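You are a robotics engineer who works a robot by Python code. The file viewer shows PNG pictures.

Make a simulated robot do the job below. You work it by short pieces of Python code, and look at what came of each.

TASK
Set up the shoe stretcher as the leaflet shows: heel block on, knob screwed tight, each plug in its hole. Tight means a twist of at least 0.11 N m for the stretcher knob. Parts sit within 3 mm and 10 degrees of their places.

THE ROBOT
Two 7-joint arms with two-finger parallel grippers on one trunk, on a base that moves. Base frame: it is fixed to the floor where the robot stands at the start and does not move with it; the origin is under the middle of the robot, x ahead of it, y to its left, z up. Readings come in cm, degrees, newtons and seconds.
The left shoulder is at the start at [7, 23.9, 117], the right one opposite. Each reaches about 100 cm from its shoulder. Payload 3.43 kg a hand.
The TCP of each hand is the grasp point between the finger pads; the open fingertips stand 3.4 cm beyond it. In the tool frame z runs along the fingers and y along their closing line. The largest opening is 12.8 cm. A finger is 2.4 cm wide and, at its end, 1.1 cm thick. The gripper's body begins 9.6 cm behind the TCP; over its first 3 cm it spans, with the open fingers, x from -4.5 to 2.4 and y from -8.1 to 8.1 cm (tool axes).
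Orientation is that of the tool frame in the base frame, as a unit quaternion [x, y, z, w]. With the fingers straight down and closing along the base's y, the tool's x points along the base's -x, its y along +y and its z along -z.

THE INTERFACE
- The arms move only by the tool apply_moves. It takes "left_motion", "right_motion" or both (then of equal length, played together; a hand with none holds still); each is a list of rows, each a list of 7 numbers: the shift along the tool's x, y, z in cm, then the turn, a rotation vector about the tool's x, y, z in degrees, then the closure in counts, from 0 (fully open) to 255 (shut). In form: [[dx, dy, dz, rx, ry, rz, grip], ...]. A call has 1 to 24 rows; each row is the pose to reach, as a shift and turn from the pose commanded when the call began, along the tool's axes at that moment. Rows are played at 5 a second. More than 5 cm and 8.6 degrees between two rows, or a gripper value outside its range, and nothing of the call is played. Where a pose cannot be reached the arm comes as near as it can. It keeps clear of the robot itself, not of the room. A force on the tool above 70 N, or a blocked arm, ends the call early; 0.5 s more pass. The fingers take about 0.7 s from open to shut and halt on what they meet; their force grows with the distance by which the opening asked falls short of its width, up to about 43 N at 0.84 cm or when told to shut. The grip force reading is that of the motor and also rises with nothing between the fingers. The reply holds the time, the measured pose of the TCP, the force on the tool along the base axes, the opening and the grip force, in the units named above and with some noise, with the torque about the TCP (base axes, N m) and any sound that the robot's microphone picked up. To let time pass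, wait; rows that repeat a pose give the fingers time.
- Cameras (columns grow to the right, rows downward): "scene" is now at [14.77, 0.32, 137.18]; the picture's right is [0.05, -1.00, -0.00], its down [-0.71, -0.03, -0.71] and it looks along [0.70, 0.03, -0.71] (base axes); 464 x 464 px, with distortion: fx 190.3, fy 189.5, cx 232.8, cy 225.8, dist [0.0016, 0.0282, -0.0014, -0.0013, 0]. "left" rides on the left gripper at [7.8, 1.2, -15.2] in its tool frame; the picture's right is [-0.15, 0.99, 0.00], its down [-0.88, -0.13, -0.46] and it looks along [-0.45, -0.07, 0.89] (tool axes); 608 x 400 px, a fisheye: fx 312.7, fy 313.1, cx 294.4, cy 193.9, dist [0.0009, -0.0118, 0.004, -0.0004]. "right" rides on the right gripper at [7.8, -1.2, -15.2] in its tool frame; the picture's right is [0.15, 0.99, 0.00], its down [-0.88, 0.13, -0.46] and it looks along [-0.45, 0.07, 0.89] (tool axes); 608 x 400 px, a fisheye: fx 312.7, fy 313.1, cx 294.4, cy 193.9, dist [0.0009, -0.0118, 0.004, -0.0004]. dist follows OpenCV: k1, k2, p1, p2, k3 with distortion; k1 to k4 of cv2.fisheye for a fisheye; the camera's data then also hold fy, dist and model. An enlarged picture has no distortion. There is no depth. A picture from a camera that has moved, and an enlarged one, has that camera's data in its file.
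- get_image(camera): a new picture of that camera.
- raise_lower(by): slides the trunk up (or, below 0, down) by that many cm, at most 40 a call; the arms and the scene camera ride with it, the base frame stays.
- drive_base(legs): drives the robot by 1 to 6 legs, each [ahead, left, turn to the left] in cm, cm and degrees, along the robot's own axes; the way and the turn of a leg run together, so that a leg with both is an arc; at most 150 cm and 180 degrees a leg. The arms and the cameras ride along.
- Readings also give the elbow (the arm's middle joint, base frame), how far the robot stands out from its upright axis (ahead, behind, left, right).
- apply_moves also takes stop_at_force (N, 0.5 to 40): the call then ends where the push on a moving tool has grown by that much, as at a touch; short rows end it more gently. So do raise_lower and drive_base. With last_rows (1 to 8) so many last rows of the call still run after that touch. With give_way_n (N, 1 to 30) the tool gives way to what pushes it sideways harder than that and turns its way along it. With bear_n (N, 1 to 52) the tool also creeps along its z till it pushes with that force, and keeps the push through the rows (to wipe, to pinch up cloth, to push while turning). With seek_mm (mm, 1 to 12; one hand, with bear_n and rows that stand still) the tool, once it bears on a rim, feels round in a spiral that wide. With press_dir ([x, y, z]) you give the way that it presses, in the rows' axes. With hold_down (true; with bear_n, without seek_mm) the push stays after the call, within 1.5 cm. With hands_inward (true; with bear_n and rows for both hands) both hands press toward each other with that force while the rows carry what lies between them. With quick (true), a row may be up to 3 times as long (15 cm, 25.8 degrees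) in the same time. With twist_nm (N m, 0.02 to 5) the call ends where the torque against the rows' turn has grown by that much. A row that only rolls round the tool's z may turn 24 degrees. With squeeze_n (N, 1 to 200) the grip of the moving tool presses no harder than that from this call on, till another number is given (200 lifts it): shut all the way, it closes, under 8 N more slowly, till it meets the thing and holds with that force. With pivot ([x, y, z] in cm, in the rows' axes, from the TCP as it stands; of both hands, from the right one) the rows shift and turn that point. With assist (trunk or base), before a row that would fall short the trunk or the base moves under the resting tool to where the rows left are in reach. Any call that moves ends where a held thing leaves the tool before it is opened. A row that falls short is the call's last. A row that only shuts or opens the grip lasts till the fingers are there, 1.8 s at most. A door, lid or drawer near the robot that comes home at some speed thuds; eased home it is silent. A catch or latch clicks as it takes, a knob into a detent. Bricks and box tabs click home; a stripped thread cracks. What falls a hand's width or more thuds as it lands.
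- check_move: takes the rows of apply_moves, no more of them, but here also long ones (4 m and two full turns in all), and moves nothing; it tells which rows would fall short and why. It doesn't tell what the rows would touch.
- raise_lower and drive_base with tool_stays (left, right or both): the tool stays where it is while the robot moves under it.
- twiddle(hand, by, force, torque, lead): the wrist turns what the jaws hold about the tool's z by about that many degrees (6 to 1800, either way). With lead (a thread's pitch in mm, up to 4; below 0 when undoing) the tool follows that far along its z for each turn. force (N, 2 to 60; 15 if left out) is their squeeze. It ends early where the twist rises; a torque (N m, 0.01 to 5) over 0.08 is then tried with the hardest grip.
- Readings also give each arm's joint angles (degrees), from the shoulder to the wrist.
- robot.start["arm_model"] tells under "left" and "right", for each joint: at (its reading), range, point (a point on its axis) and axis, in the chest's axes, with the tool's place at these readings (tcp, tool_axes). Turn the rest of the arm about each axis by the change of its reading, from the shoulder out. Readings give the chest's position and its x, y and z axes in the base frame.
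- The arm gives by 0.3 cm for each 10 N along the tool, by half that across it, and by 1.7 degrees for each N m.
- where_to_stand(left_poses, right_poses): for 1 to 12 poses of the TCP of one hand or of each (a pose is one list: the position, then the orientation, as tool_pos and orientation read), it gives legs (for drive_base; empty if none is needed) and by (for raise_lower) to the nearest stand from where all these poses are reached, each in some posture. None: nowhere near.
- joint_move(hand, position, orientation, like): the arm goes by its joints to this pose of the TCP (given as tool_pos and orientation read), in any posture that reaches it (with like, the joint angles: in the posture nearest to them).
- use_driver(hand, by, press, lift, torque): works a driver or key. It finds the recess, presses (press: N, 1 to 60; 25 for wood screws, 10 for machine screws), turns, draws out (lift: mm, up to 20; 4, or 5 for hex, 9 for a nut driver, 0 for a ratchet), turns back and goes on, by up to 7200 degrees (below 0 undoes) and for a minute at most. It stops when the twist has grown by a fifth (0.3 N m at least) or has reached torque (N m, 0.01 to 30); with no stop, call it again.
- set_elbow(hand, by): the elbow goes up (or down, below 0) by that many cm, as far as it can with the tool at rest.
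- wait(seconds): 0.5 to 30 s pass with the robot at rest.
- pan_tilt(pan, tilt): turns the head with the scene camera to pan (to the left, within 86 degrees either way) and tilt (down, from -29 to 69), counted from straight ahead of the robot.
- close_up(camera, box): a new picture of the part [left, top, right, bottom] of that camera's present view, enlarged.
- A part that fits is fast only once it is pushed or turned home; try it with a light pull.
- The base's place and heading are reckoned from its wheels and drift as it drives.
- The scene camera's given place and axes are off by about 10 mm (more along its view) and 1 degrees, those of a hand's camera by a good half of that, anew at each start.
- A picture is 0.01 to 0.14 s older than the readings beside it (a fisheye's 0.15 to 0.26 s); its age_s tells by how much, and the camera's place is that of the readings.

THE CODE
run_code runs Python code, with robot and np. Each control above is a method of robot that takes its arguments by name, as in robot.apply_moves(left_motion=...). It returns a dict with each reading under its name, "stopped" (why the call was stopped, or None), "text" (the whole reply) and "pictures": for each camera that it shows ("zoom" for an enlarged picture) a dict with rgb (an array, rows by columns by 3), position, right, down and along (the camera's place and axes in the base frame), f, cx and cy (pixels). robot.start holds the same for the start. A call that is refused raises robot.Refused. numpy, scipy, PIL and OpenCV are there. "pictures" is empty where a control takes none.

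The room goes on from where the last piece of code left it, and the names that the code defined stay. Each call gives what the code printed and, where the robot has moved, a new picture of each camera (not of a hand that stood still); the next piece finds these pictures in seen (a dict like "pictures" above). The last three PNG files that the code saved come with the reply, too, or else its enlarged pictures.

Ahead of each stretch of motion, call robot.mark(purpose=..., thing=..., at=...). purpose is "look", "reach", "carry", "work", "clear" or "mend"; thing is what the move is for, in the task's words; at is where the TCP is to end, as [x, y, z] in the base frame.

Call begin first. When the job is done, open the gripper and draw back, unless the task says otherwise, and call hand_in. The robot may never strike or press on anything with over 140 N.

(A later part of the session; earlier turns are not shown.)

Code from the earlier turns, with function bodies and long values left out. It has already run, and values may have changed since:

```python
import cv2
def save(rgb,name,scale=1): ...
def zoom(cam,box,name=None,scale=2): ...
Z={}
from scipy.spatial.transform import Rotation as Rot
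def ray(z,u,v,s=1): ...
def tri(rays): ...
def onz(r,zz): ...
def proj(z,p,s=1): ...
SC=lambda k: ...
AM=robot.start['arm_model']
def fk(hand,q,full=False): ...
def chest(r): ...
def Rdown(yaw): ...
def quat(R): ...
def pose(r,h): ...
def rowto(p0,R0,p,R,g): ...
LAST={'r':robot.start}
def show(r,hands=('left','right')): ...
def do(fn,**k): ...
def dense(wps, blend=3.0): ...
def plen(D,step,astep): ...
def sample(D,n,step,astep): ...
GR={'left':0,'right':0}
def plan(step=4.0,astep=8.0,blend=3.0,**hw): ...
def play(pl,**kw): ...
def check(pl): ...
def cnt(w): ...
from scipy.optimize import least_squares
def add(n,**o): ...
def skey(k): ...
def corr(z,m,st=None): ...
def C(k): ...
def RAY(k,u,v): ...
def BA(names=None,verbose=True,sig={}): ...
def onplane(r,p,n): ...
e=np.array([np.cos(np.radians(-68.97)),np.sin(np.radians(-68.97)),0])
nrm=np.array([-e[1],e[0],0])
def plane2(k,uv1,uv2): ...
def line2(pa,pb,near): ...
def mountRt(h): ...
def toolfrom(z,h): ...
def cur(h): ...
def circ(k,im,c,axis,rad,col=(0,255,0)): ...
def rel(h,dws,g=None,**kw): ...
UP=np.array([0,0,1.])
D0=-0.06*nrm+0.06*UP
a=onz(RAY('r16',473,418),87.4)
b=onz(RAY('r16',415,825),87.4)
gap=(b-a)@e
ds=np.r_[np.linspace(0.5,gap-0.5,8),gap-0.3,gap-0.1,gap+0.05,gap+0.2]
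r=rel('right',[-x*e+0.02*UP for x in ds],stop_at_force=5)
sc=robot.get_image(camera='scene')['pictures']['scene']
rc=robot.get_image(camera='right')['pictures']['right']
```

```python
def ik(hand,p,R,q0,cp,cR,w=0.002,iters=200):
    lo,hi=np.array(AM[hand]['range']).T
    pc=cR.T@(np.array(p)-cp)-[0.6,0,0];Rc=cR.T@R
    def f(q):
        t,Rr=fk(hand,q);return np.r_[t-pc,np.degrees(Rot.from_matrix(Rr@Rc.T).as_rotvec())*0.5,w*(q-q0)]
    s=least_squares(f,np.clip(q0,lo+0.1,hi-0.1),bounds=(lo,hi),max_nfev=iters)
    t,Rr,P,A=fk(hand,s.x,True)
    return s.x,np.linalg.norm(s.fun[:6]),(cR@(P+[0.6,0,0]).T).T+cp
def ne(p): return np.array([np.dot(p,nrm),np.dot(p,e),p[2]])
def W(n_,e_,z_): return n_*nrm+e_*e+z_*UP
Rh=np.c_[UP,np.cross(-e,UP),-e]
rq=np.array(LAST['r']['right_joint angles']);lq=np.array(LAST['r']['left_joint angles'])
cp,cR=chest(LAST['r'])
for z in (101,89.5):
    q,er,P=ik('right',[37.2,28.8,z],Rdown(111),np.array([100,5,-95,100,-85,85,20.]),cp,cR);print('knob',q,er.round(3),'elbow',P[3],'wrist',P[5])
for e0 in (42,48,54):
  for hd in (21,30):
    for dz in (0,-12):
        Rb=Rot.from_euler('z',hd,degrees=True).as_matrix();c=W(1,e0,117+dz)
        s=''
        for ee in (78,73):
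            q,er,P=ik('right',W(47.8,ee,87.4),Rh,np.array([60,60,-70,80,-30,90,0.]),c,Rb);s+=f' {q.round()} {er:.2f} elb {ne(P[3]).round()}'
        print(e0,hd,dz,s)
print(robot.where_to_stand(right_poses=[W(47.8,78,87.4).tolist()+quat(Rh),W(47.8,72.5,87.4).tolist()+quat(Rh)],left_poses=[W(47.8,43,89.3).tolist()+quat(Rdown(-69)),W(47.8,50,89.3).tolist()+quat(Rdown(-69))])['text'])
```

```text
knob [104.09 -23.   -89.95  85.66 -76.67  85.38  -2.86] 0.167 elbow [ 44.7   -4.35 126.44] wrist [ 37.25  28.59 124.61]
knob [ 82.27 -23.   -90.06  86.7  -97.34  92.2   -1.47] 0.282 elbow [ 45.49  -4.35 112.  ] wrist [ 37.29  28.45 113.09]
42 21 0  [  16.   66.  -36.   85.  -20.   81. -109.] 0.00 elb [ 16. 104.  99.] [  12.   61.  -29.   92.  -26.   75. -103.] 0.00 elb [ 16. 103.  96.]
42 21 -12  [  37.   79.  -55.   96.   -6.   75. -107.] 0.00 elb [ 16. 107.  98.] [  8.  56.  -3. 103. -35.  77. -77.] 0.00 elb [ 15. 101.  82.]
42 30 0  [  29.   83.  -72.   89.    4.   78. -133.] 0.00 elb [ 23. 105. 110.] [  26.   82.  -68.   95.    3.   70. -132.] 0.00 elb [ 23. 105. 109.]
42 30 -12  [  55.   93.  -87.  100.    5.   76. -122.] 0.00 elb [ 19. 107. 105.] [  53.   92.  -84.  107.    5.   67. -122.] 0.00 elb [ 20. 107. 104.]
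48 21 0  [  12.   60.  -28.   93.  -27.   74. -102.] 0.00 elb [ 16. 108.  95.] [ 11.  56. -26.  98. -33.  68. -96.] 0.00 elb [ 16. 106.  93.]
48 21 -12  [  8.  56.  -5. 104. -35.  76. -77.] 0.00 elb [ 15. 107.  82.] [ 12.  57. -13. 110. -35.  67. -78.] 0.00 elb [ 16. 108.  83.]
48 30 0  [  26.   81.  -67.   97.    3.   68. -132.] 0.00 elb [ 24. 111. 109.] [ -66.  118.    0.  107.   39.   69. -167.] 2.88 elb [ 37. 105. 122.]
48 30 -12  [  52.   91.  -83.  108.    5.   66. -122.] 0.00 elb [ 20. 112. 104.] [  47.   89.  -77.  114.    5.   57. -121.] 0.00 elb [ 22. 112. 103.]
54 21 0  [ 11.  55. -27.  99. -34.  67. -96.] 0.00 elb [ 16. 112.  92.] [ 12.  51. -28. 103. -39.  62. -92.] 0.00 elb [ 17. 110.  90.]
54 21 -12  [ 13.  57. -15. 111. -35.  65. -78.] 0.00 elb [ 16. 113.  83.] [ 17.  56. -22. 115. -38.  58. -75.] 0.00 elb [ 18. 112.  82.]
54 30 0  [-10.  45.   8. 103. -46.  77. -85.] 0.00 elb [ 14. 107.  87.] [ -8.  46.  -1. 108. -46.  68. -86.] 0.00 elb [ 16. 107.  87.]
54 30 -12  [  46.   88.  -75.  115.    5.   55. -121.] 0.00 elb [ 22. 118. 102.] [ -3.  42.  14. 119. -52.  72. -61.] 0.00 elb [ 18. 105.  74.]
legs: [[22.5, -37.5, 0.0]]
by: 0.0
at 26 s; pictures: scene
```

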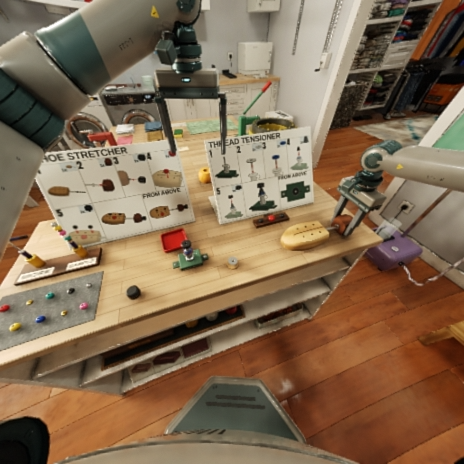

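```python
p0,R0=cur('right');pL,RL=cur('left')
K=np.array([37.22,28.78,87.95])
def simulate(pl,r=None):
    r=r or LAST['r'];cp,cR=chest(r);out={}
    for h,s in pl.items():
        q=np.array(r[h+'_joint angles']);out[h]=[]
        for p,R,g in s:
            q,er,P=ik(h,p,R,q,cp,cR,w=0.01,iters=30);out[h].append((q,er,P,p,R))
    return out
def segd(a,b,c,d):
    t=np.linspace(0,1,15)[:,None];return np.linalg.norm((a+(b-a)*t)[:,None]-(c+(d-c)*t)[None],axis=2).min()
def armd(x,y):
    A=[x[2][1],x[2][3],x[2][5],x[3]];B=[y[2][1],y[2][3],y[2][5],y[3]]
    return min(segd(A[i],A[i+1],B[j],B[j+1]) for i in range(3) for j in range(3))
GR['right']=cnt(8.0)
pl=plan(right=[(p0+[0,0,9],R0,cnt(8.0)),([55,-10,103],Rdown(111),cnt(7)),(K+[0,0,11],Rdown(111),cnt(5.6))],left=[([48,56,121],Rdown(-110),0)],step=4.3,blend=4)
n=len(pl['right']);DL=dense([(pL,RL,0),([48,56,121],Rdown(-110),0)]);sl=sample(DL,n-6,4,8);pl['left']=sl+[sl[-1]]*6
GR['right']=255
sm=simulate(pl)
for i in range(n): print(sm['right'][i][3],sm['right'][i][0].round(),round(sm['right'][i][1],2),'|',sm['left'][i][3],sm['left'][i][2][3],sm['left'][i][0].round(),round(armd(sm['right'][i],sm['left'][i]),1))
print(check(pl))
print(robot.check_move(right_motion=[rowto(p0,R0,p0+[0,0,9],R0,0),rowto(p0,R0,K+[0,0,11],Rdown(111),0),rowto(p0,R0,K+[0,0,1.4],Rdown(111),0)],left_motion=[rowto(pL,RL,[48,56,121],Rdown(-110),0)]*3)['text'])
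```

```text
[ 65.61 -37.06  92.08] [ 93.  51. -97.  89. -88.  86. -73.] 0.0 | [ 65.52  14.52 117.13] [ 46.73  38.87 126.88] [ 103.   25.  -73.   80.  -82.  114. -118.] 47.9
[ 65.52 -36.82  96.29] [ 96.  51. -96.  89. -86.  90. -73.] 0.0 | [ 64.09  17.91 117.44] [ 45.39  42.06 126.72] [ 103.   29.  -73.   84.  -81.  114. -113.] 47.9
[ 64.42 -34.02  99.  ] [ 99.  49. -95.  93. -85.  92. -68.] 0.0 | [ 62.66  21.3  117.76] [ 43.78  45.09 126.68] [ 103.   34.  -73.   87.  -79.  115. -108.] 47.9
[ 62.89 -30.12  99.68] [ 99.  48. -94.  97. -84.  92. -62.] 0.0 | [ 61.23  24.68 118.07] [ 41.83  48.01 126.9 ] [ 104.   38.  -74.   90.  -77.  115. -104.] 47.9
[ 61.36 -26.22 100.32] [100.  45. -94. 101. -83.  92. -55.] 0.0 | [ 59.8   28.07 118.39] [ 39.66  50.72 127.14] [ 106.   43.  -75.   93.  -76.  115. -101.] 47.9
[ 59.83 -22.32 100.97] [101.  42. -94. 104. -82.  92. -49.] 0.0 | [ 58.37  31.45 118.71] [ 37.31  53.21 127.38] [108.  47. -77.  95. -75. 115. -98.] 47.9
[ 58.3  -18.42 101.61] [101.  39. -93. 106. -81.  91. -43.] 0.0 | [ 56.94  34.84 119.02] [ 34.79  55.46 127.64] [110.  52. -79.  96. -74. 115. -95.] 47.9
[ 56.77 -14.51 102.25] [102.  35. -93. 108. -79.  91. -38.] 0.0 | [ 55.51  38.22 119.34] [ 32.16  57.45 127.9 ] [113.  56. -82.  97. -73. 115. -93.] 47.9
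[ 55.19 -10.61 102.73] [102.  30. -92. 109. -78.  91. -32.] 0.0 | [ 54.08  41.61 119.66] [ 29.47  59.17 128.18] [116.  60. -86.  97. -72. 115. -92.] 47.9
[ 53.5   -6.72 102.65] [103.  26. -92. 110. -78.  90. -27.] 0.0 | [ 52.65  45.   119.97] [ 26.76  60.61 128.47] [121.  63. -90.  96. -72. 115. -91.] 47.9
[ 51.74  -2.88 102.26] [103.  21. -92. 110. -78.  89. -22.] 0.0 | [ 51.22  48.38 120.29] [ 24.12  61.77 128.78] [126.  66. -97.  95. -72. 115. -90.] 47.9
[ 49.98   0.95 101.86] [103.  16. -92. 110. -78.  88. -18.] 0.0 | [ 49.79  51.77 120.6 ] [ 21.59  62.67 129.09] [ 133.   69. -104.   94.  -72.  115.  -90.] 47.9
[ 48.22   4.79 101.46] [102.  11. -92. 109. -78.  87. -14.] 0.0 | [ 48.64  54.48 120.86] [ 19.69  63.22 129.35] [ 139.   71. -111.   93.  -73.  115.  -90.] 44.8
[ 46.46   8.63 101.05] [102.   6. -92. 107. -78.  86. -10.] 0.0 | [ 48.  56. 121.] [ 18.68  63.47 129.51] [ 143.   71. -115.   91.  -73.  115.  -90.] 41.6
[ 44.7   12.47 100.65] [102.   0. -92. 104. -78.  85.  -7.] 0.0 | [ 48.  56. 121.] [ 18.68  63.47 129.51] [ 143.   71. -115.   91.  -73.  115.  -90.] 38.7
[ 42.94  16.31 100.25] [102.  -5. -92. 101. -78.  85.  -5.] 0.0 | [ 48.  56. 121.] [ 18.68  63.47 129.51] [ 143.   71. -115.   91.  -73.  115.  -90.] 36.0
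[41.18 20.14 99.85] [102. -11. -92.  97. -78.  85.  -4.] 0.0 | [ 48.  56. 121.] [ 18.68  63.47 129.51] [ 143.   71. -115.   91.  -73.  115.  -90.] 33.3
[39.42 23.98 99.45] [102. -16. -91.  93. -78.  85.  -3.] 0.0 | [ 48.  56. 121.] [ 18.68  63.47 129.51] [ 143.   71. -115.   91.  -73.  115.  -90.] 30.5
[38.01 27.05 99.13] [102. -21. -91.  88. -78.  85.  -2.] 0.0 | [ 48.  56. 121.] [ 18.68  63.47 129.51] [ 143.   71. -115.   91.  -73.  115.  -90.] 28.4
[37.22 28.78 98.95] [101. -23. -90.  86. -80.  86.  -2.] 0.23 | [ 48.  56. 121.] [ 18.68  63.47 129.51] [ 143.   71. -115.   91.  -73.  115.  -90.] 27.3
every row is in reach
every row is in reach
at 26 s; pictures: scene
```

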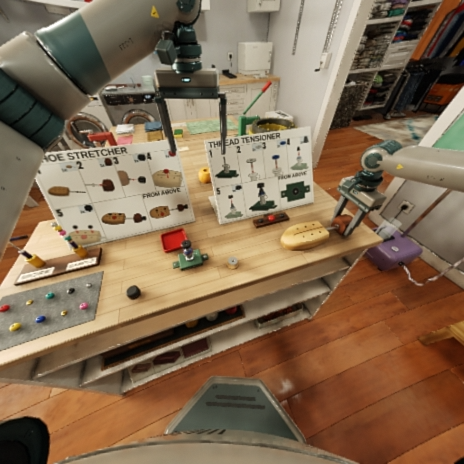

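```python
robot.mark(purpose='clear',thing='heel block',at=(p0+[0,0,9]).tolist())
r=do(robot.apply_moves,right_motion=[[0,0,0,0,0,0,cnt(8.2)]]);GR['right']=cnt(8.2)
robot.mark(purpose='reach',thing='knob',at=(K+[0,0,1.4]).tolist())
pl=plan(right=[(p0+[0,0,9],R0,cnt(8.2)),([50,0,104],Rdown(111),cnt(7)),(K+[0,0,11.5],Rdown(111),cnt(5.6))],step=4.3,blend=4)
n=len(pl['right']);DL=dense([(pL,RL,0),([51,51,118],Rdown(-110),0)]);sl=sample(DL,n-5,4,8);pl['left']=sl+[sl[-1]]*5
r=play(pl);show(r);print(cur('right'))
Z['r18']=zoom('right',[245,60,345,160],'a.png',1.6)
Z['s15']=zoom('scene',[290,195,380,265],'b.png')
```

```text
t 31.9 stopped: None
left p [ 50.6   50.92 118.06] x [-0.339, -0.941, 0.003] z [0.003, -0.005, -1.0] F [-0.3, -0.6, -0.6] T [-0.02, 0.0, -0.02] w 12.8 gf 0.1 q [125.1, 69.1, -97.1, 95.9, -74.2, 113.8, -80.5] elb [22.33, 62.88, 127.36]
right p [37.18 28.37 99.87] x [-0.361, 0.932, 0.005] z [-0.005, 0.003, -1.0] F [-0.3, -0.1, -1.2] T [0.02, -0.01, 0.0] w 5.62 gf 0.1 q [103.3, -22.0, -90.9, 87.3, -77.4, 84.3, -2.7] elb [44.27, -4.91, 126.1]
(array([37.15, 28.31, 99.98]), array([[-0.36,  0.93, -0.  ],
       [ 0.93,  0.36,  0.  ],
       [ 0.  , -0.  , -1.  ]]))
at 32 s; pictures: scene, right, left, a.png, b.png
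```

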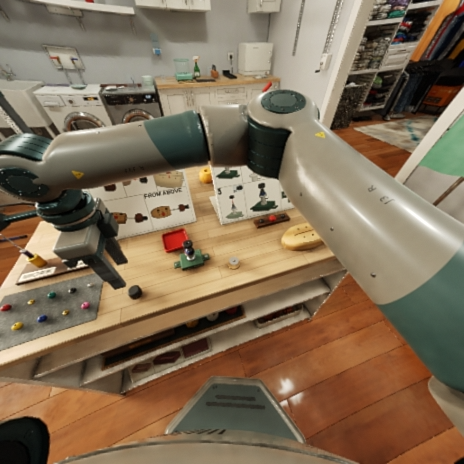

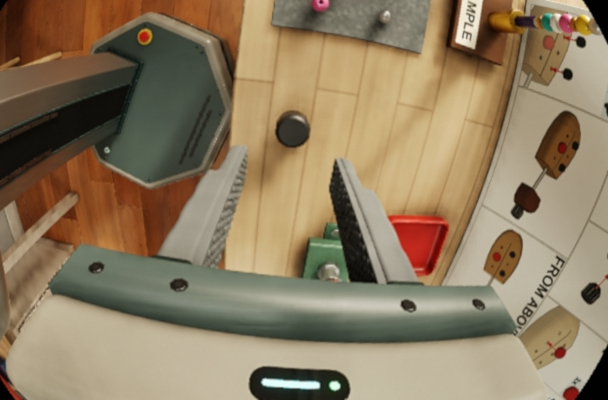

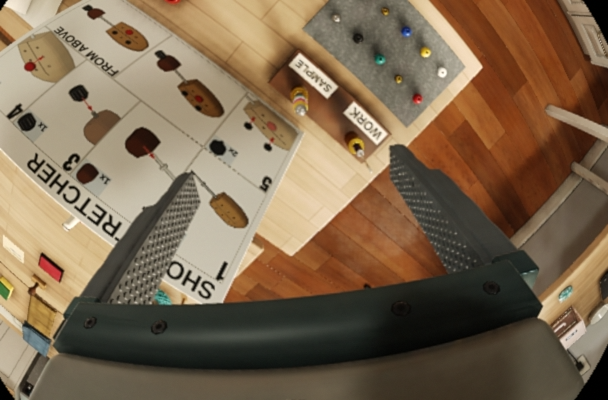

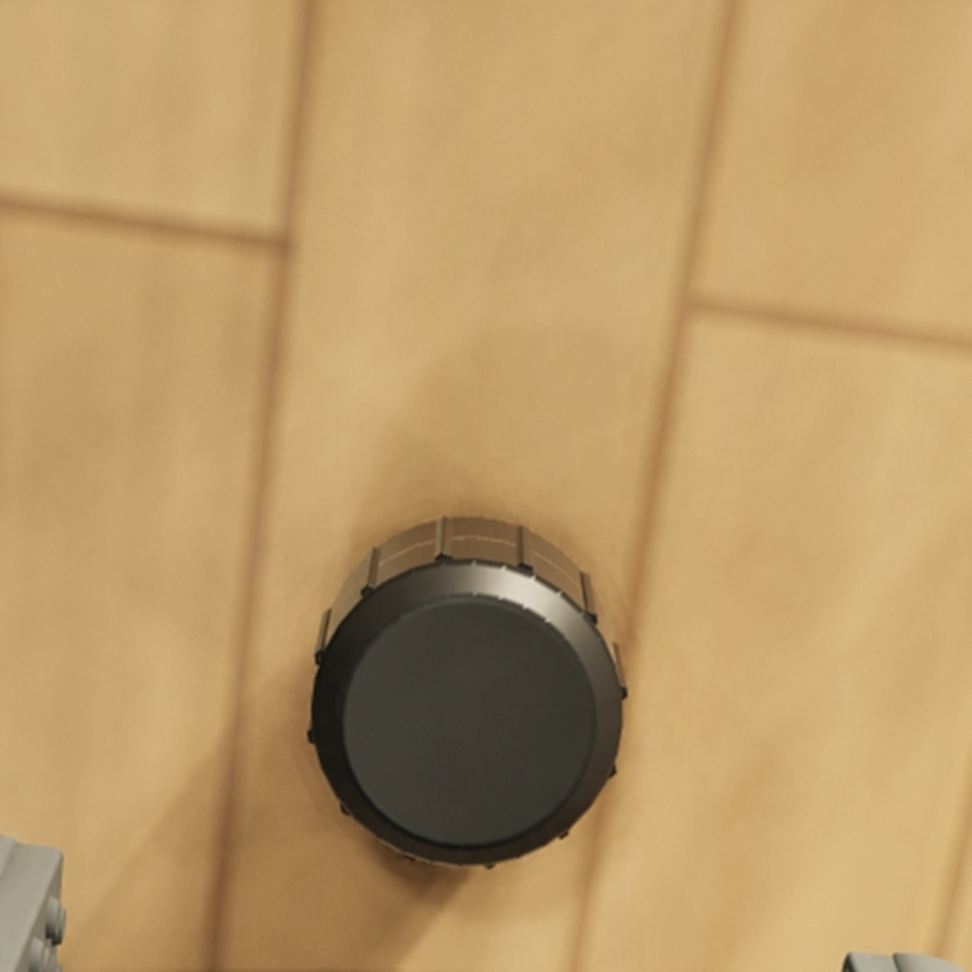

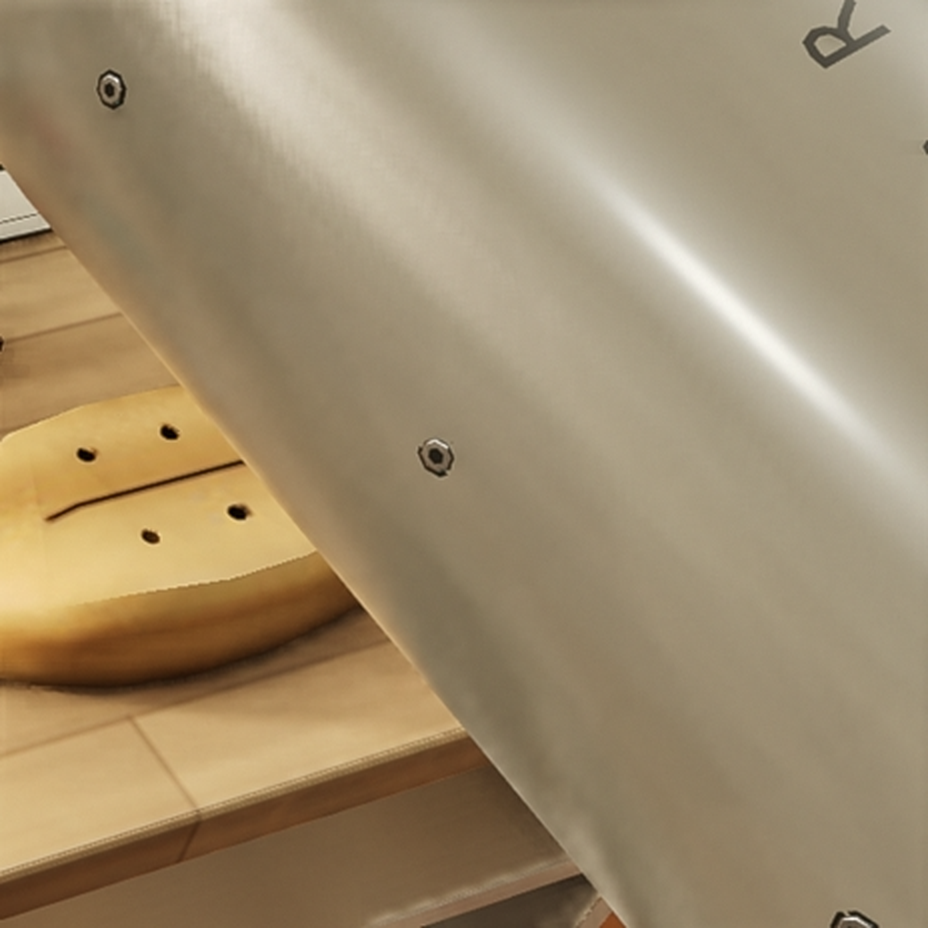

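```python
Z['s16']=zoom('scene',[114,272,154,312],None)
k,er=tri([RAY('r18',469,721),RAY('s14',408,422)]);print(k,er)
k=onz(RAY('r18',469,721),87.97);print(k,'top dia',np.linalg.norm(onz(RAY('r18',342,721),87.97)-onz(RAY('r18',596,721),87.97)),'dia',np.linalg.norm(onz(RAY('r18',311,712),87.65)-onz(RAY('r18',624,712),87.65)))
K=k;G=np.array([k[0],k[1],89.45])
pl=plan(right=[(G+[0,0,5],Rdown(111),cnt(5.6)),(G,Rdown(111),cnt(5.6))],step=2.5,blend=1.5)
r=play(pl);show(r,['right']);print(cur('right'))
Z['r19']=zoom('right',[235,115,345,225],'a.png',1.6)
Z['s16']=zoom('scene',[114,272,154,312],'b.png')
```

```text
[37.17 28.64 88.09] [0.07 0.07]
[37.26 28.58 87.97] top dia 2.5955945019205173 dia 3.2305218875881003
t 33.6 stopped: None
right p [37.31 28.81 89.21] x [-0.359, 0.933, -0.002] z [0.002, -0.001, -1.0] F [1.1, -0.3, 0.1] T [0.02, 0.01, -0.02] w 5.62 gf 0.1 q [90.7, -23.2, -96.9, 86.6, -89.1, 82.9, -1.4] elb [44.98, -4.23, 116.92]
(array([37.38, 28.66, 89.17]), array([[-0.36,  0.93,  0.  ],
       [ 0.93,  0.36, -0.  ],
       [-0.  ,  0.  , -1.  ]]))
at 34 s; pictures: scene, right, a.png, b.png
```

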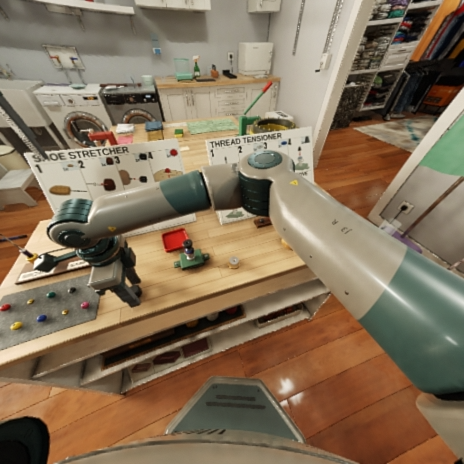

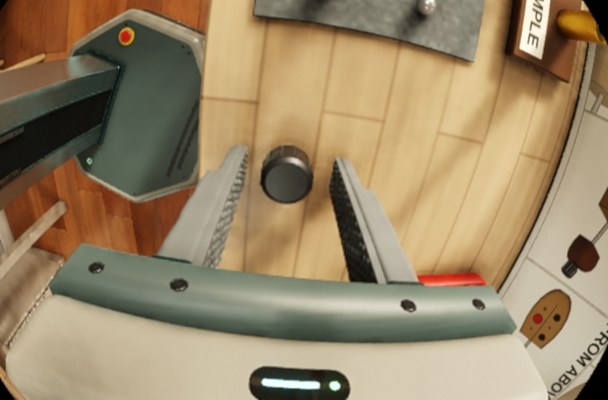

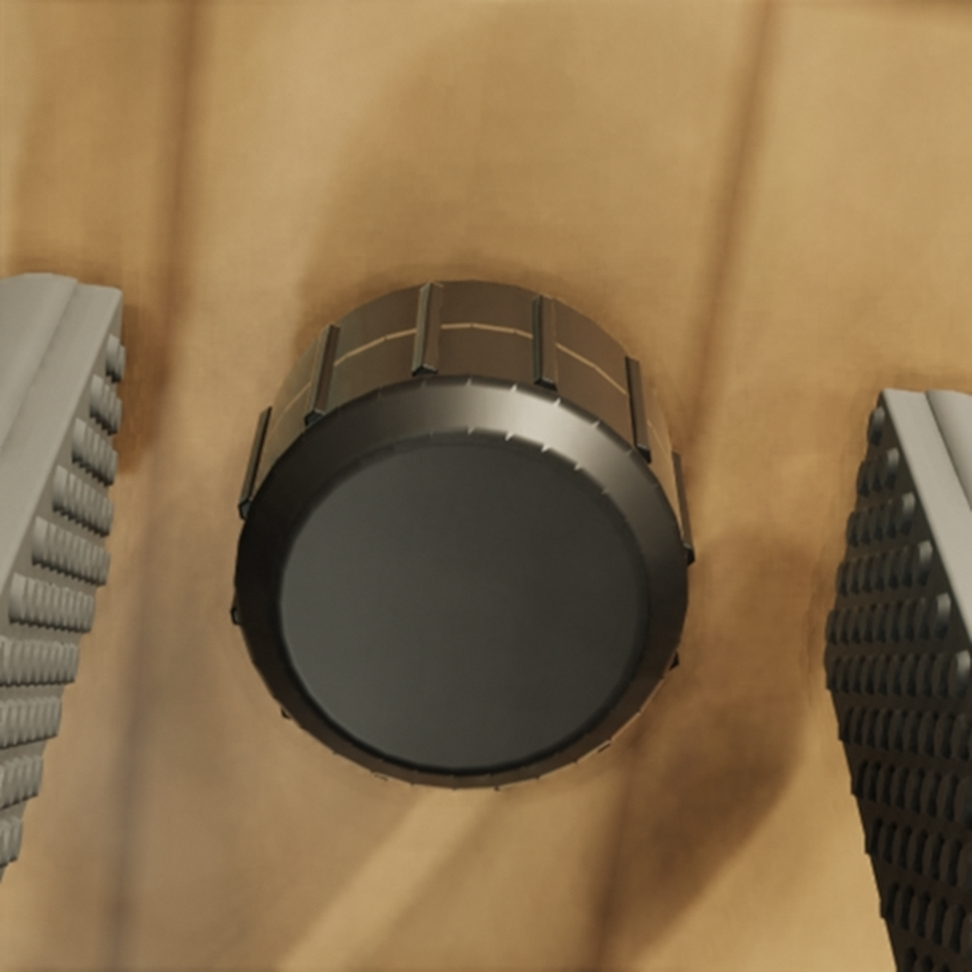

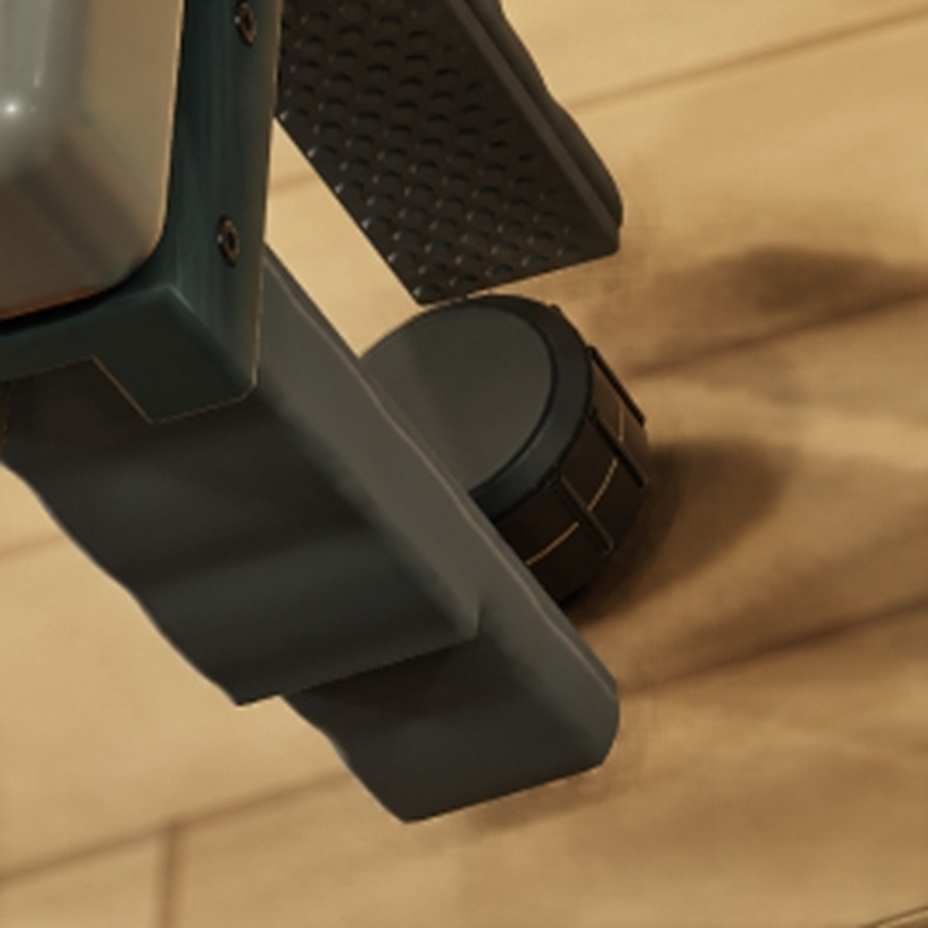

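```python
p0,R0=cur('right')
for zt in (87.9,88.0,88.1):
    a=[onz(RAY('r19',*uv),zt) for uv in [(279,600),(646,600),(470,435),(455,770)]]
    b=[onz(RAY('r18',*uv),zt) for uv in [(342,721),(596,721),(473,597),(465,846)]]
    c=(a[0]+a[1])/2;c2=(a[2]+a[3])/2;cc=np.array([(R0.T@(c2-p0))[0],(R0.T@(c-p0))[1],(R0.T@(c-p0))[2]])
    print(zt,cc,'dia',np.linalg.norm(a[0]-a[1]).round(3),np.linalg.norm(a[2]-a[3]).round(3),np.linalg.norm(b[0]-b[1]).round(3),np.linalg.norm(b[2]-b[3]).round(3),p0+R0@cc,(b[2]+b[3])/2)
# fingertip corners in this picture, in the tool frame
for uv in [(122,291),(107,583),(883,391),(826,655)]:
    o,d_=RAY('r19',*uv);ot=R0.T@(o-p0);dt=R0.T@d_;print(uv,ot+dt*(3.4-ot[2])/dt[2])
print(tri([RAY('r19',883,391),RAY('s16',420,304)]),tri([RAY('r19',826,655),RAY('s16',619,250)]))
```

```text
87.9 [-0.03 -0.14  1.27] dia 2.566 2.592 2.602 2.598 [37.26 28.58 87.9 ] [37.28 28.53 87.9 ]
88.0 [ 0.02 -0.15  1.17] dia 2.551 2.577 2.593 2.589 [37.24 28.62 88.  ] [37.27 28.56 88.  ]
88.1 [ 0.07 -0.15  1.07] dia 2.536 2.562 2.583 2.579 [37.22 28.66 88.1 ] [37.25 28.58 88.1 ]
(122, 291) [ 1.22 -2.88  3.4 ]
(107, 583) [-1.18 -2.83  3.4 ]
(883, 391) [1.21 2.88 3.4 ]
(826, 655) [-1.04  2.87  3.4 ]
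(array([39.6 , 30.82, 85.72]), array([0.05, 0.05])) (array([40.46, 28.68, 85.64]), array([0.03, 0.03]))
at 34 s; pictures: none, as the robot has not moved
```

```python
r=do(robot.apply_moves,right_motion=[[-0.02,-0.14,-0.15,0,0,0,cnt(4.6)],[-0.02,-0.14,-0.15,0,0,0,cnt(4.2)],[-0.02,-0.14,-0.15,0,0,0,255]],squeeze_n=20);GR['right']=255
show(r,['right']);print(cur('right'))
Z['r20']=zoom('right',[235,115,345,225],'a.png',1.6)
```

```text
t 35.9 stopped: None
right p [37.08 28.71 89.35] x [-0.361, 0.932, 0.001] z [0.001, 0.002, -1.0] F [0.1, -0.7, -0.5] T [0.01, -0.02, -0.01] w 3.05 gf 21.5 q [90.9, -23.0, -96.8, 87.3, -89.1, 82.7, -1.0] elb [45.2, -4.14, 116.99]
(array([37.07, 28.58, 89.31]), array([[-0.36,  0.93, -0.  ],
       [ 0.93,  0.36,  0.  ],
       [ 0.  ,  0.  , -1.  ]]))
at 36 s; pictures: scene, right, a.png
```

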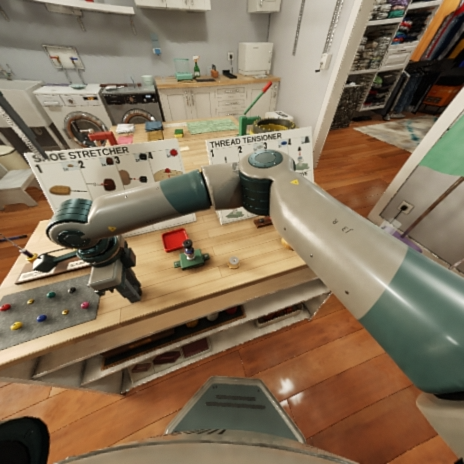

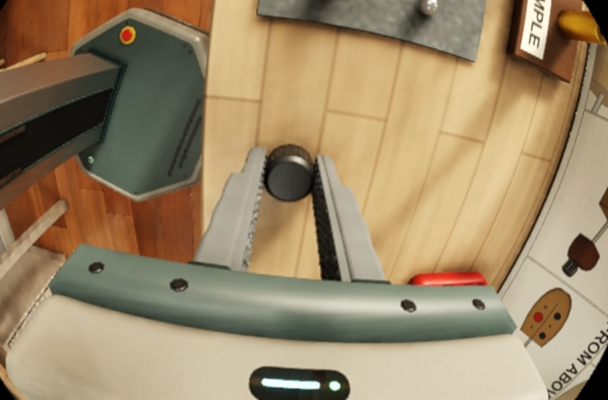

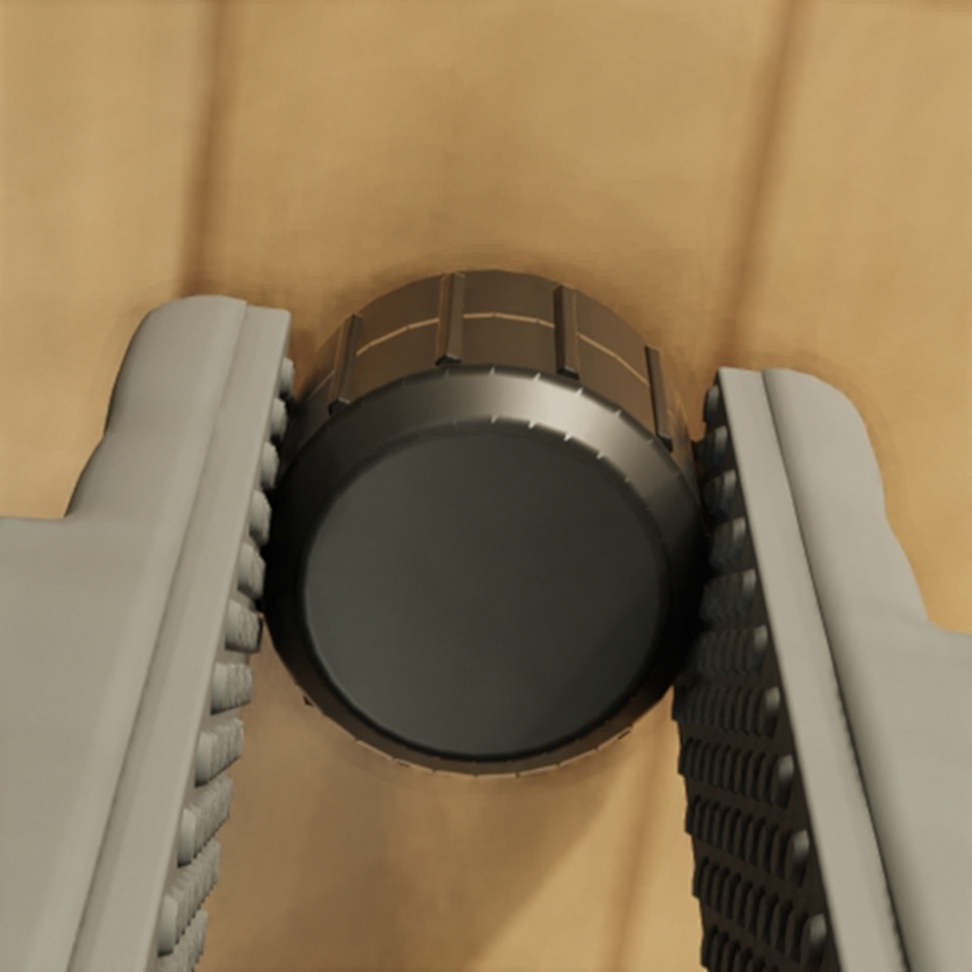

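```python
p0,R0=cur('right');pL,RL=cur('left')
Rh0=np.c_[UP,np.cross([0,1.,0],UP),[0,1.,0]]
pl=plan(right=[(p0+[0,0,13],R0,255),([46,-38,103],Rh0,255)],step=4.4,blend=4)
n=len(pl['right']);DL=dense([(pL,RL,0),([47,25,116],Rdown(-98),0),([45.5,6,106],Rdown(-90),0)],5);sl=sample(DL,n-5,4,8);pl['left']=[(pL,RL,0)]*5+sl
sm=simulate(pl)
for i in range(n): print(sm['right'][i][3],sm['right'][i][2][3],sm['right'][i][0].round(),round(sm['right'][i][1],2),'|',sm['left'][i][3],sm['left'][i][0].round(),round(armd(sm['right'][i],sm['left'][i]),1))
print(check(pl))
```

```text
[37.07 28.58 91.82] [ 45.76  -3.98 118.63] [ 93. -23. -95.  88. -87.  84.  -1.] 0.0 | [ 50.68  51.03 118.04] [127.  69. -99.  96. -74. 113. -81.] 26.4
[37.07 28.58 95.99] [ 45.67  -4.13 121.05] [ 96. -23. -91.  88. -84.  87.  -1.] 0.0 | [ 50.68  51.03 118.04] [127.  69. -99.  96. -74. 113. -81.] 26.1
[ 37.11  28.29 100.13] [ 45.61  -4.63 123.39] [ 99. -22. -87.  88. -82.  89.  -1.] 0.0 | [ 50.68  51.03 118.04] [127.  69. -99.  96. -74. 113. -81.] 26.3
[ 37.54  25.08 102.33] [ 47.48  -9.25 124.  ] [ 99. -15. -84.  96. -82.  88.   2.] 0.0 | [ 50.68  51.03 118.04] [127.  69. -99.  96. -74. 113. -81.] 28.5
[ 38.1   20.94 102.39] [ 49.34 -15.28 122.74] [ 97.  -7. -83. 106. -84.  84.   4.] 0.0 | [ 50.68  51.03 118.04] [127.  69. -99.  96. -74. 113. -81.] 31.1
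[ 38.65  16.8  102.43] [ 50.29 -21.49 121.05] [ 95.   2. -81. 115. -86.  81.   6.] 0.0 | [ 50.39  48.98 117.88] [127.  68. -99.  99. -72. 112. -76.] 33.5
[ 39.21  12.67 102.48] [ 50.26 -27.87 119.03] [ 92.  10. -79. 122. -88.  77.   6.] 0.0 | [ 49.91  45.58 117.61] [127.  67. -99. 103. -70. 111. -69.] 35.9
[ 39.76   8.53 102.52] [ 49.13 -34.37 116.79] [ 88.  19. -77. 128. -89.  74.   3.] 0.0 | [ 49.43  42.18 117.35] [127.  65. -99. 107. -68. 109. -62.] 38.0
[ 40.32   4.4  102.56] [ 46.81 -40.83 114.5 ] [ 85.  28. -74. 132. -88.  70.  -1.] 0.0 | [ 48.95  38.77 117.08] [127.  63. -99. 110. -66. 106. -55.] 38.3
[ 40.87   0.26 102.61] [ 43.26 -46.99 112.38] [ 81.  37. -71. 135. -86.  66.  -7.] 0.0 | [ 48.46  35.37 116.81] [127.  60. -99. 113. -64. 104. -48.] 38.6
[ 41.42  -3.88 102.65] [ 38.66 -52.49 110.67] [ 76.  46. -67. 136. -81.  62. -16.] 0.01 | [ 47.98  31.97 116.55] [127.  57. -99. 115. -63. 101. -42.] 39.0
[ 41.98  -8.01 102.69] [ 33.45 -57.   109.55] [ 70.  55. -64. 135. -74.  58. -27.] 0.01 | [ 47.51  28.57 116.24] [127.  54. -99. 117. -61.  99. -36.] 39.4
[ 42.53 -12.15 102.73] [ 28.2  -60.38 109.1 ] [ 64.  63. -60. 133. -65.  54. -40.] 0.01 | [ 47.1   25.22 115.54] [126.  50. -99. 119. -61.  96. -30.] 39.8
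[ 43.09 -16.28 102.78] [ 23.46 -62.7  109.31] [ 58.  69. -56. 129. -54.  53. -54.] 0.01 | [ 46.77  22.   114.36] [125.  46. -99. 120. -61.  93. -24.] 40.2
[ 43.64 -20.42 102.82] [ 19.61 -64.19 110.06] [ 51.  75. -53. 125. -42.  54. -68.] 0.01 | [ 46.52  18.93 112.81] [ 124.   43. -100.  121.  -62.   89.  -19.] 40.7
[ 44.2  -24.56 102.86] [ 16.8  -65.08 111.06] [ 46.  79. -51. 119. -30.  57. -81.] 0.01 | [ 46.28  15.89 111.21] [ 123.   39. -100.  122.  -63.   86.  -14.] 41.4
[ 44.75 -28.69 102.9 ] [ 14.99 -65.56 111.93] [ 41.  81. -51. 113. -20.  62. -92.] 0.01 | [ 46.04  12.85 109.6 ] [ 122.   34. -101.  122.  -64.   83.   -9.] 42.1
[ 45.31 -32.83 102.95] [ 14.02 -65.77 112.35] [  38.   83.  -51.  106.  -12.   68. -100.] 0.01 | [ 45.8   9.8 108. ] [ 120.   30. -101.  122.  -65.   81.   -4.] 42.9
[ 45.75 -36.14 102.98] [ 13.72 -65.81 112.29] [  36.   83.  -51.  101.   -7.   74. -104.] 0.0 | [ 45.61   7.37 106.72] [ 119.   26. -102.  122.  -67.   79.   -1.] 43.7
[ 46. -38. 103.] [ 13.7  -65.79 112.1 ] [  35.   83.  -51.   97.   -4.   77. -105.] 0.0 | [ 45.5   6.  106. ] [ 119.   24. -102.  121.  -67.   78.    1.] 44.1
every row is in reach
at 36 s; pictures: scene
```

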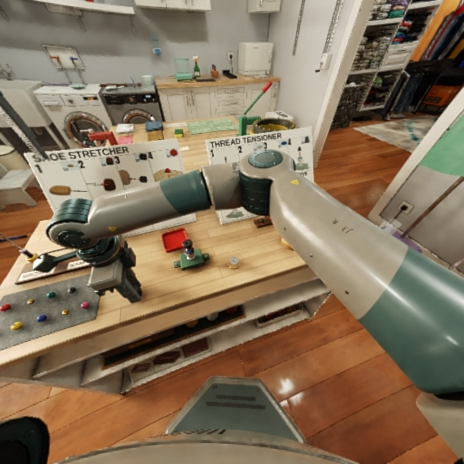

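```python
robot.mark(purpose='carry',thing='knob',at=W(47.8,78,87.4).tolist())
r=play(pl);show(r);print(r['stands out'])
Z['s17']=zoom('scene',[270,190,380,270],'a.png')
Z['r21']=zoom('right',[235,115,345,225],'b.png',1.2)
```

```text
t 41.2 stopped: None
left p [ 45.62   5.9  105.8 ] x [0.0, -1.0, 0.001] z [-0.001, -0.001, -1.0] F [-0.3, 0.1, 0.1] T [-0.01, -0.02, 0.0] w 12.8 gf 0.1 q [117.9, 25.5, -101.4, 121.2, -67.6, 78.3, 0.9] elb [42.57, 39.13, 135.26]
right p [ 45.82 -37.8  103.09] x [0.003, -0.003, 1.0] z [0.001, 1.0, 0.003] F [0.0, -0.5, -0.5] T [-0.02, 0.03, 0.01] w 3.05 gf 20.8 q [36.0, 83.1, -51.3, 98.5, -4.4, 76.1, -104.6] elb [13.26, -66.18, 111.95]
[53.6, 29.9, 46.3, 73.0]
at 41 s; pictures: scene, right, left, a.png, b.png
```

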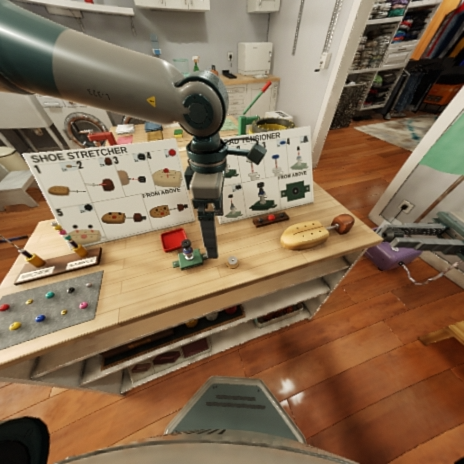

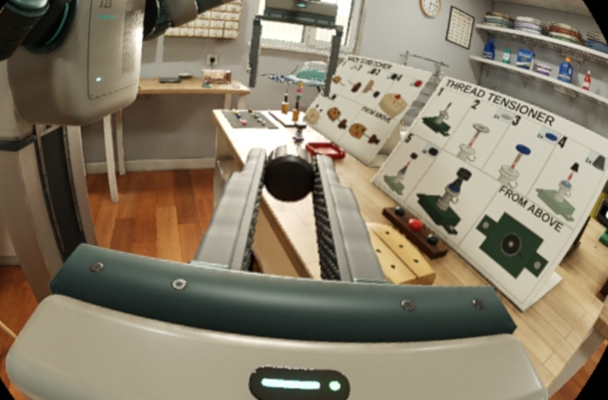

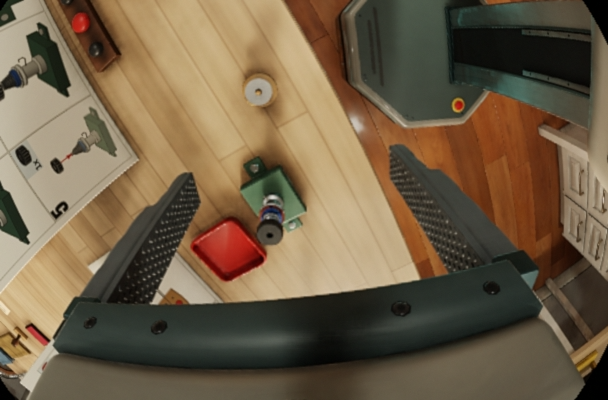

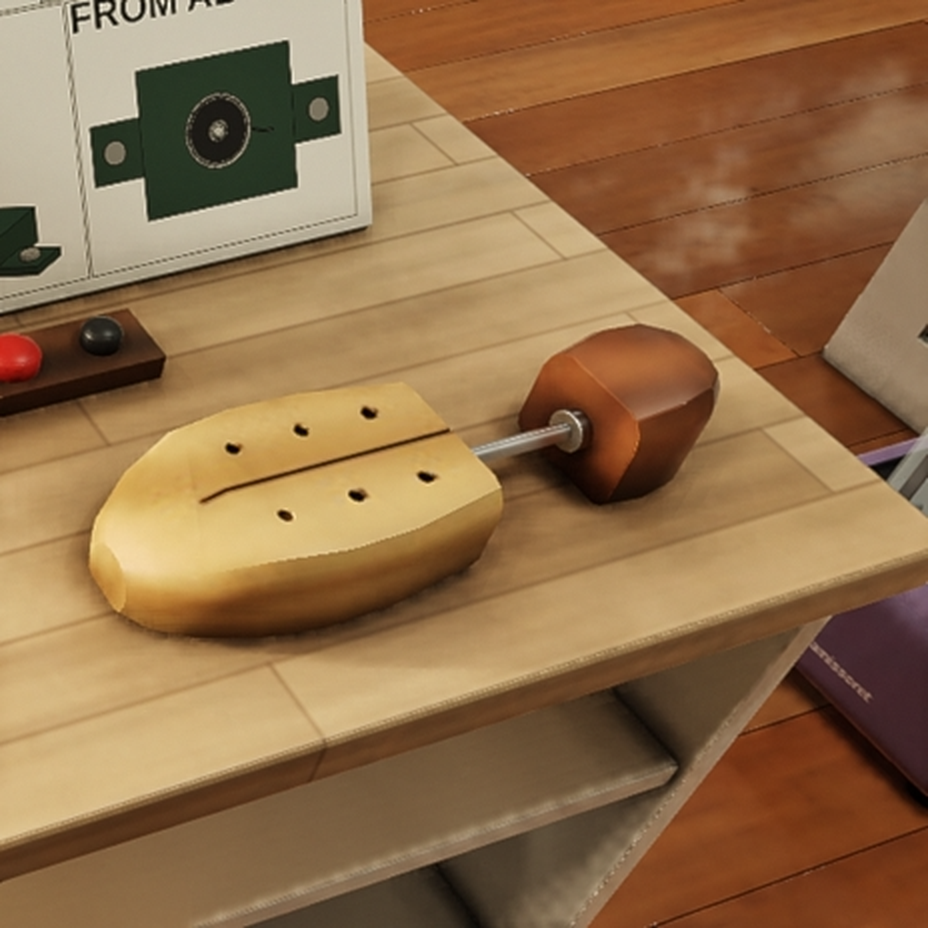

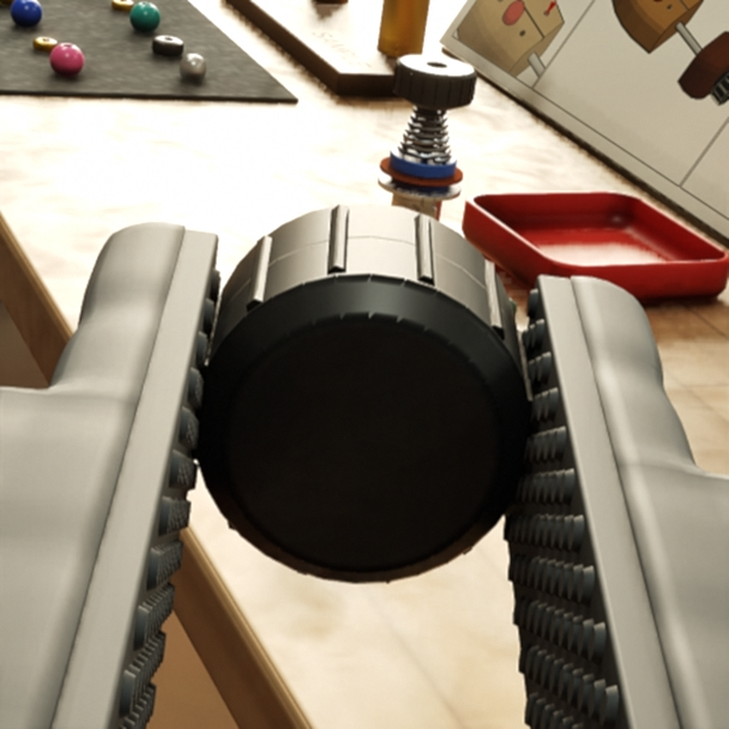

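```python
robot.mark(purpose='look',thing='way to the right and the rod end',at=cur('right')[0].tolist())
r=do(robot.pan_tilt,pan=-30,tilt=47)
sc=robot.get_image(camera='scene')['pictures']['scene']
im=cv2.resize(sc['rgb'],None,fx=2,fy=2,interpolation=cv2.INTER_CUBIC)
for nn in (0,16,32,48):
    for zz,col in ((0,(0,255,0)),(100,(255,0,0))):
        q=proj(sc,W(nn,116,zz),2);cv2.circle(im,tuple(np.round(q).astype(int)),4,col,-1)
save(im,'a.png')
```

```text
at 43 s; pictures: scene, a.png
```

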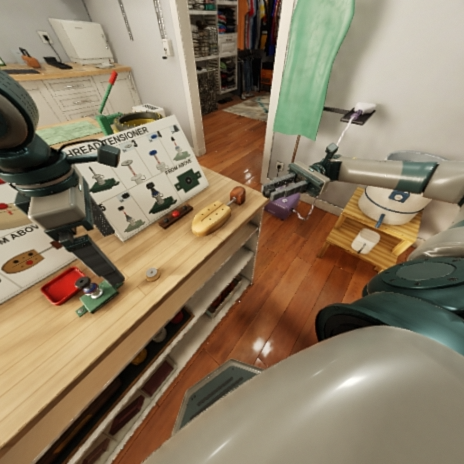

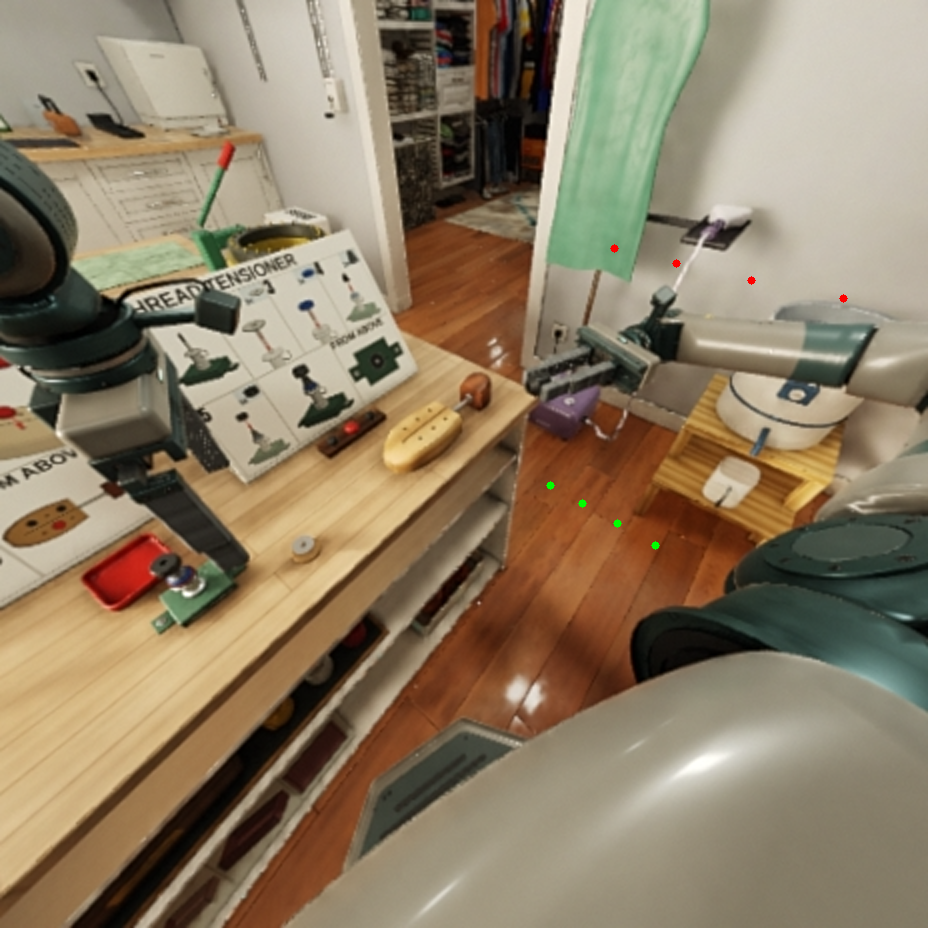

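```python
x,y,hd=LAST['r']['robot x, y, heading']
tgt=W(2,44,0)[:2]-[x,y];th=21.03-hd
v=Rot.from_euler('z',-(hd+th/2),degrees=True).apply([*tgt,0])[:2]/np.sinc(np.radians(th/2)/np.pi);print(v,th)
robot.mark(purpose='carry',thing='knob',at=W(47.8,82,103).tolist())
r=do(robot.drive_base,legs=[[float(v[0]),float(v[1]),float(th)]]);show(r);print(r['robot x, y, heading'],ne(cur('right')[0]),ne(cur('left')[0]))
```

```text
[ 10.33 -43.33] 21.23
t 45.8 stopped: None
left p [ 58.   -18.33 105.79] x [0.37, -0.929, 0.001] z [-0.004, -0.002, -1.0] F [0.0, -0.5, 0.0] T [0.02, -0.02, -0.01] w 12.8 gf 0.2 q [117.9, 25.4, -101.4, 121.2, -67.6, 78.4, 0.9] elb [43.13, 11.81, 135.29]
right p [ 74.25 -58.86 102.97] x [0.002, -0.002, 1.0] z [-0.367, 0.93, 0.002] F [-0.2, -0.2, -0.8] T [0.01, -0.02, 0.02] w 3.05 gf 20.8 q [35.9, 83.2, -51.3, 98.6, -4.3, 76.0, -104.6] elb [54.33, -97.16, 111.94]
[18.18, -40.63, 22.0] [ 48.4   81.71 102.92] [ 47.45  37.95 105.79]
at 46 s; pictures: scene, right, left
```

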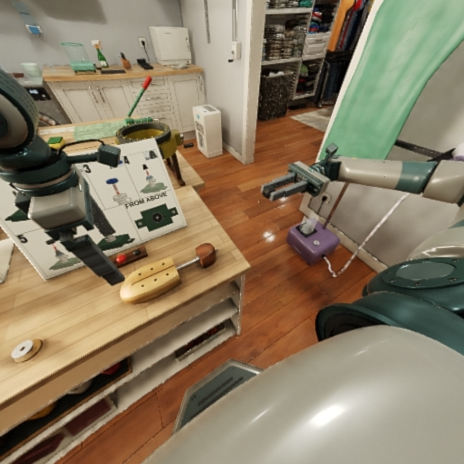

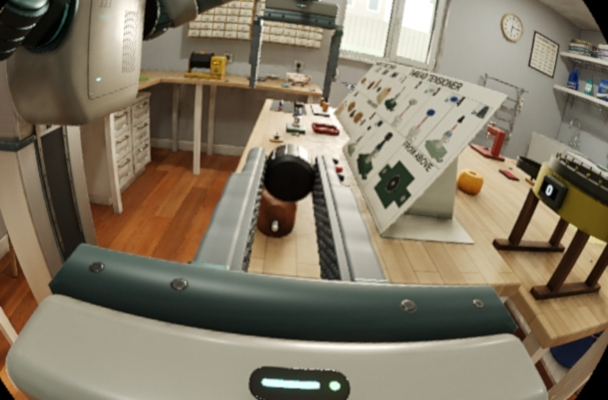

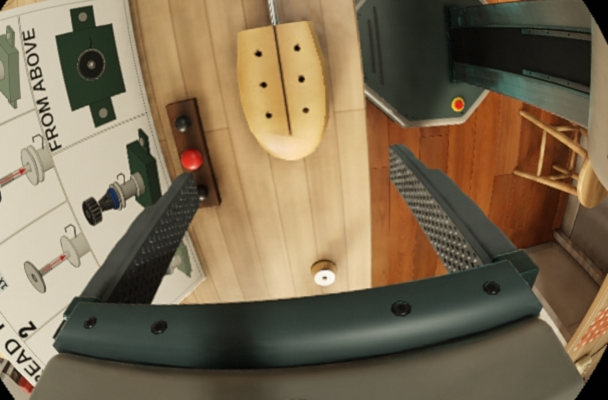

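```python
Z['l5']=zoom('left',[160,0,380,220],'a.png',1.6)
Z['s18']=zoom('scene',[105,215,255,325],'b.png')
Z['r22']=zoom('right',[235,170,345,280],'c.png',1.6)
```

```text
at 46 s; pictures: a.png, b.png, c.png
```

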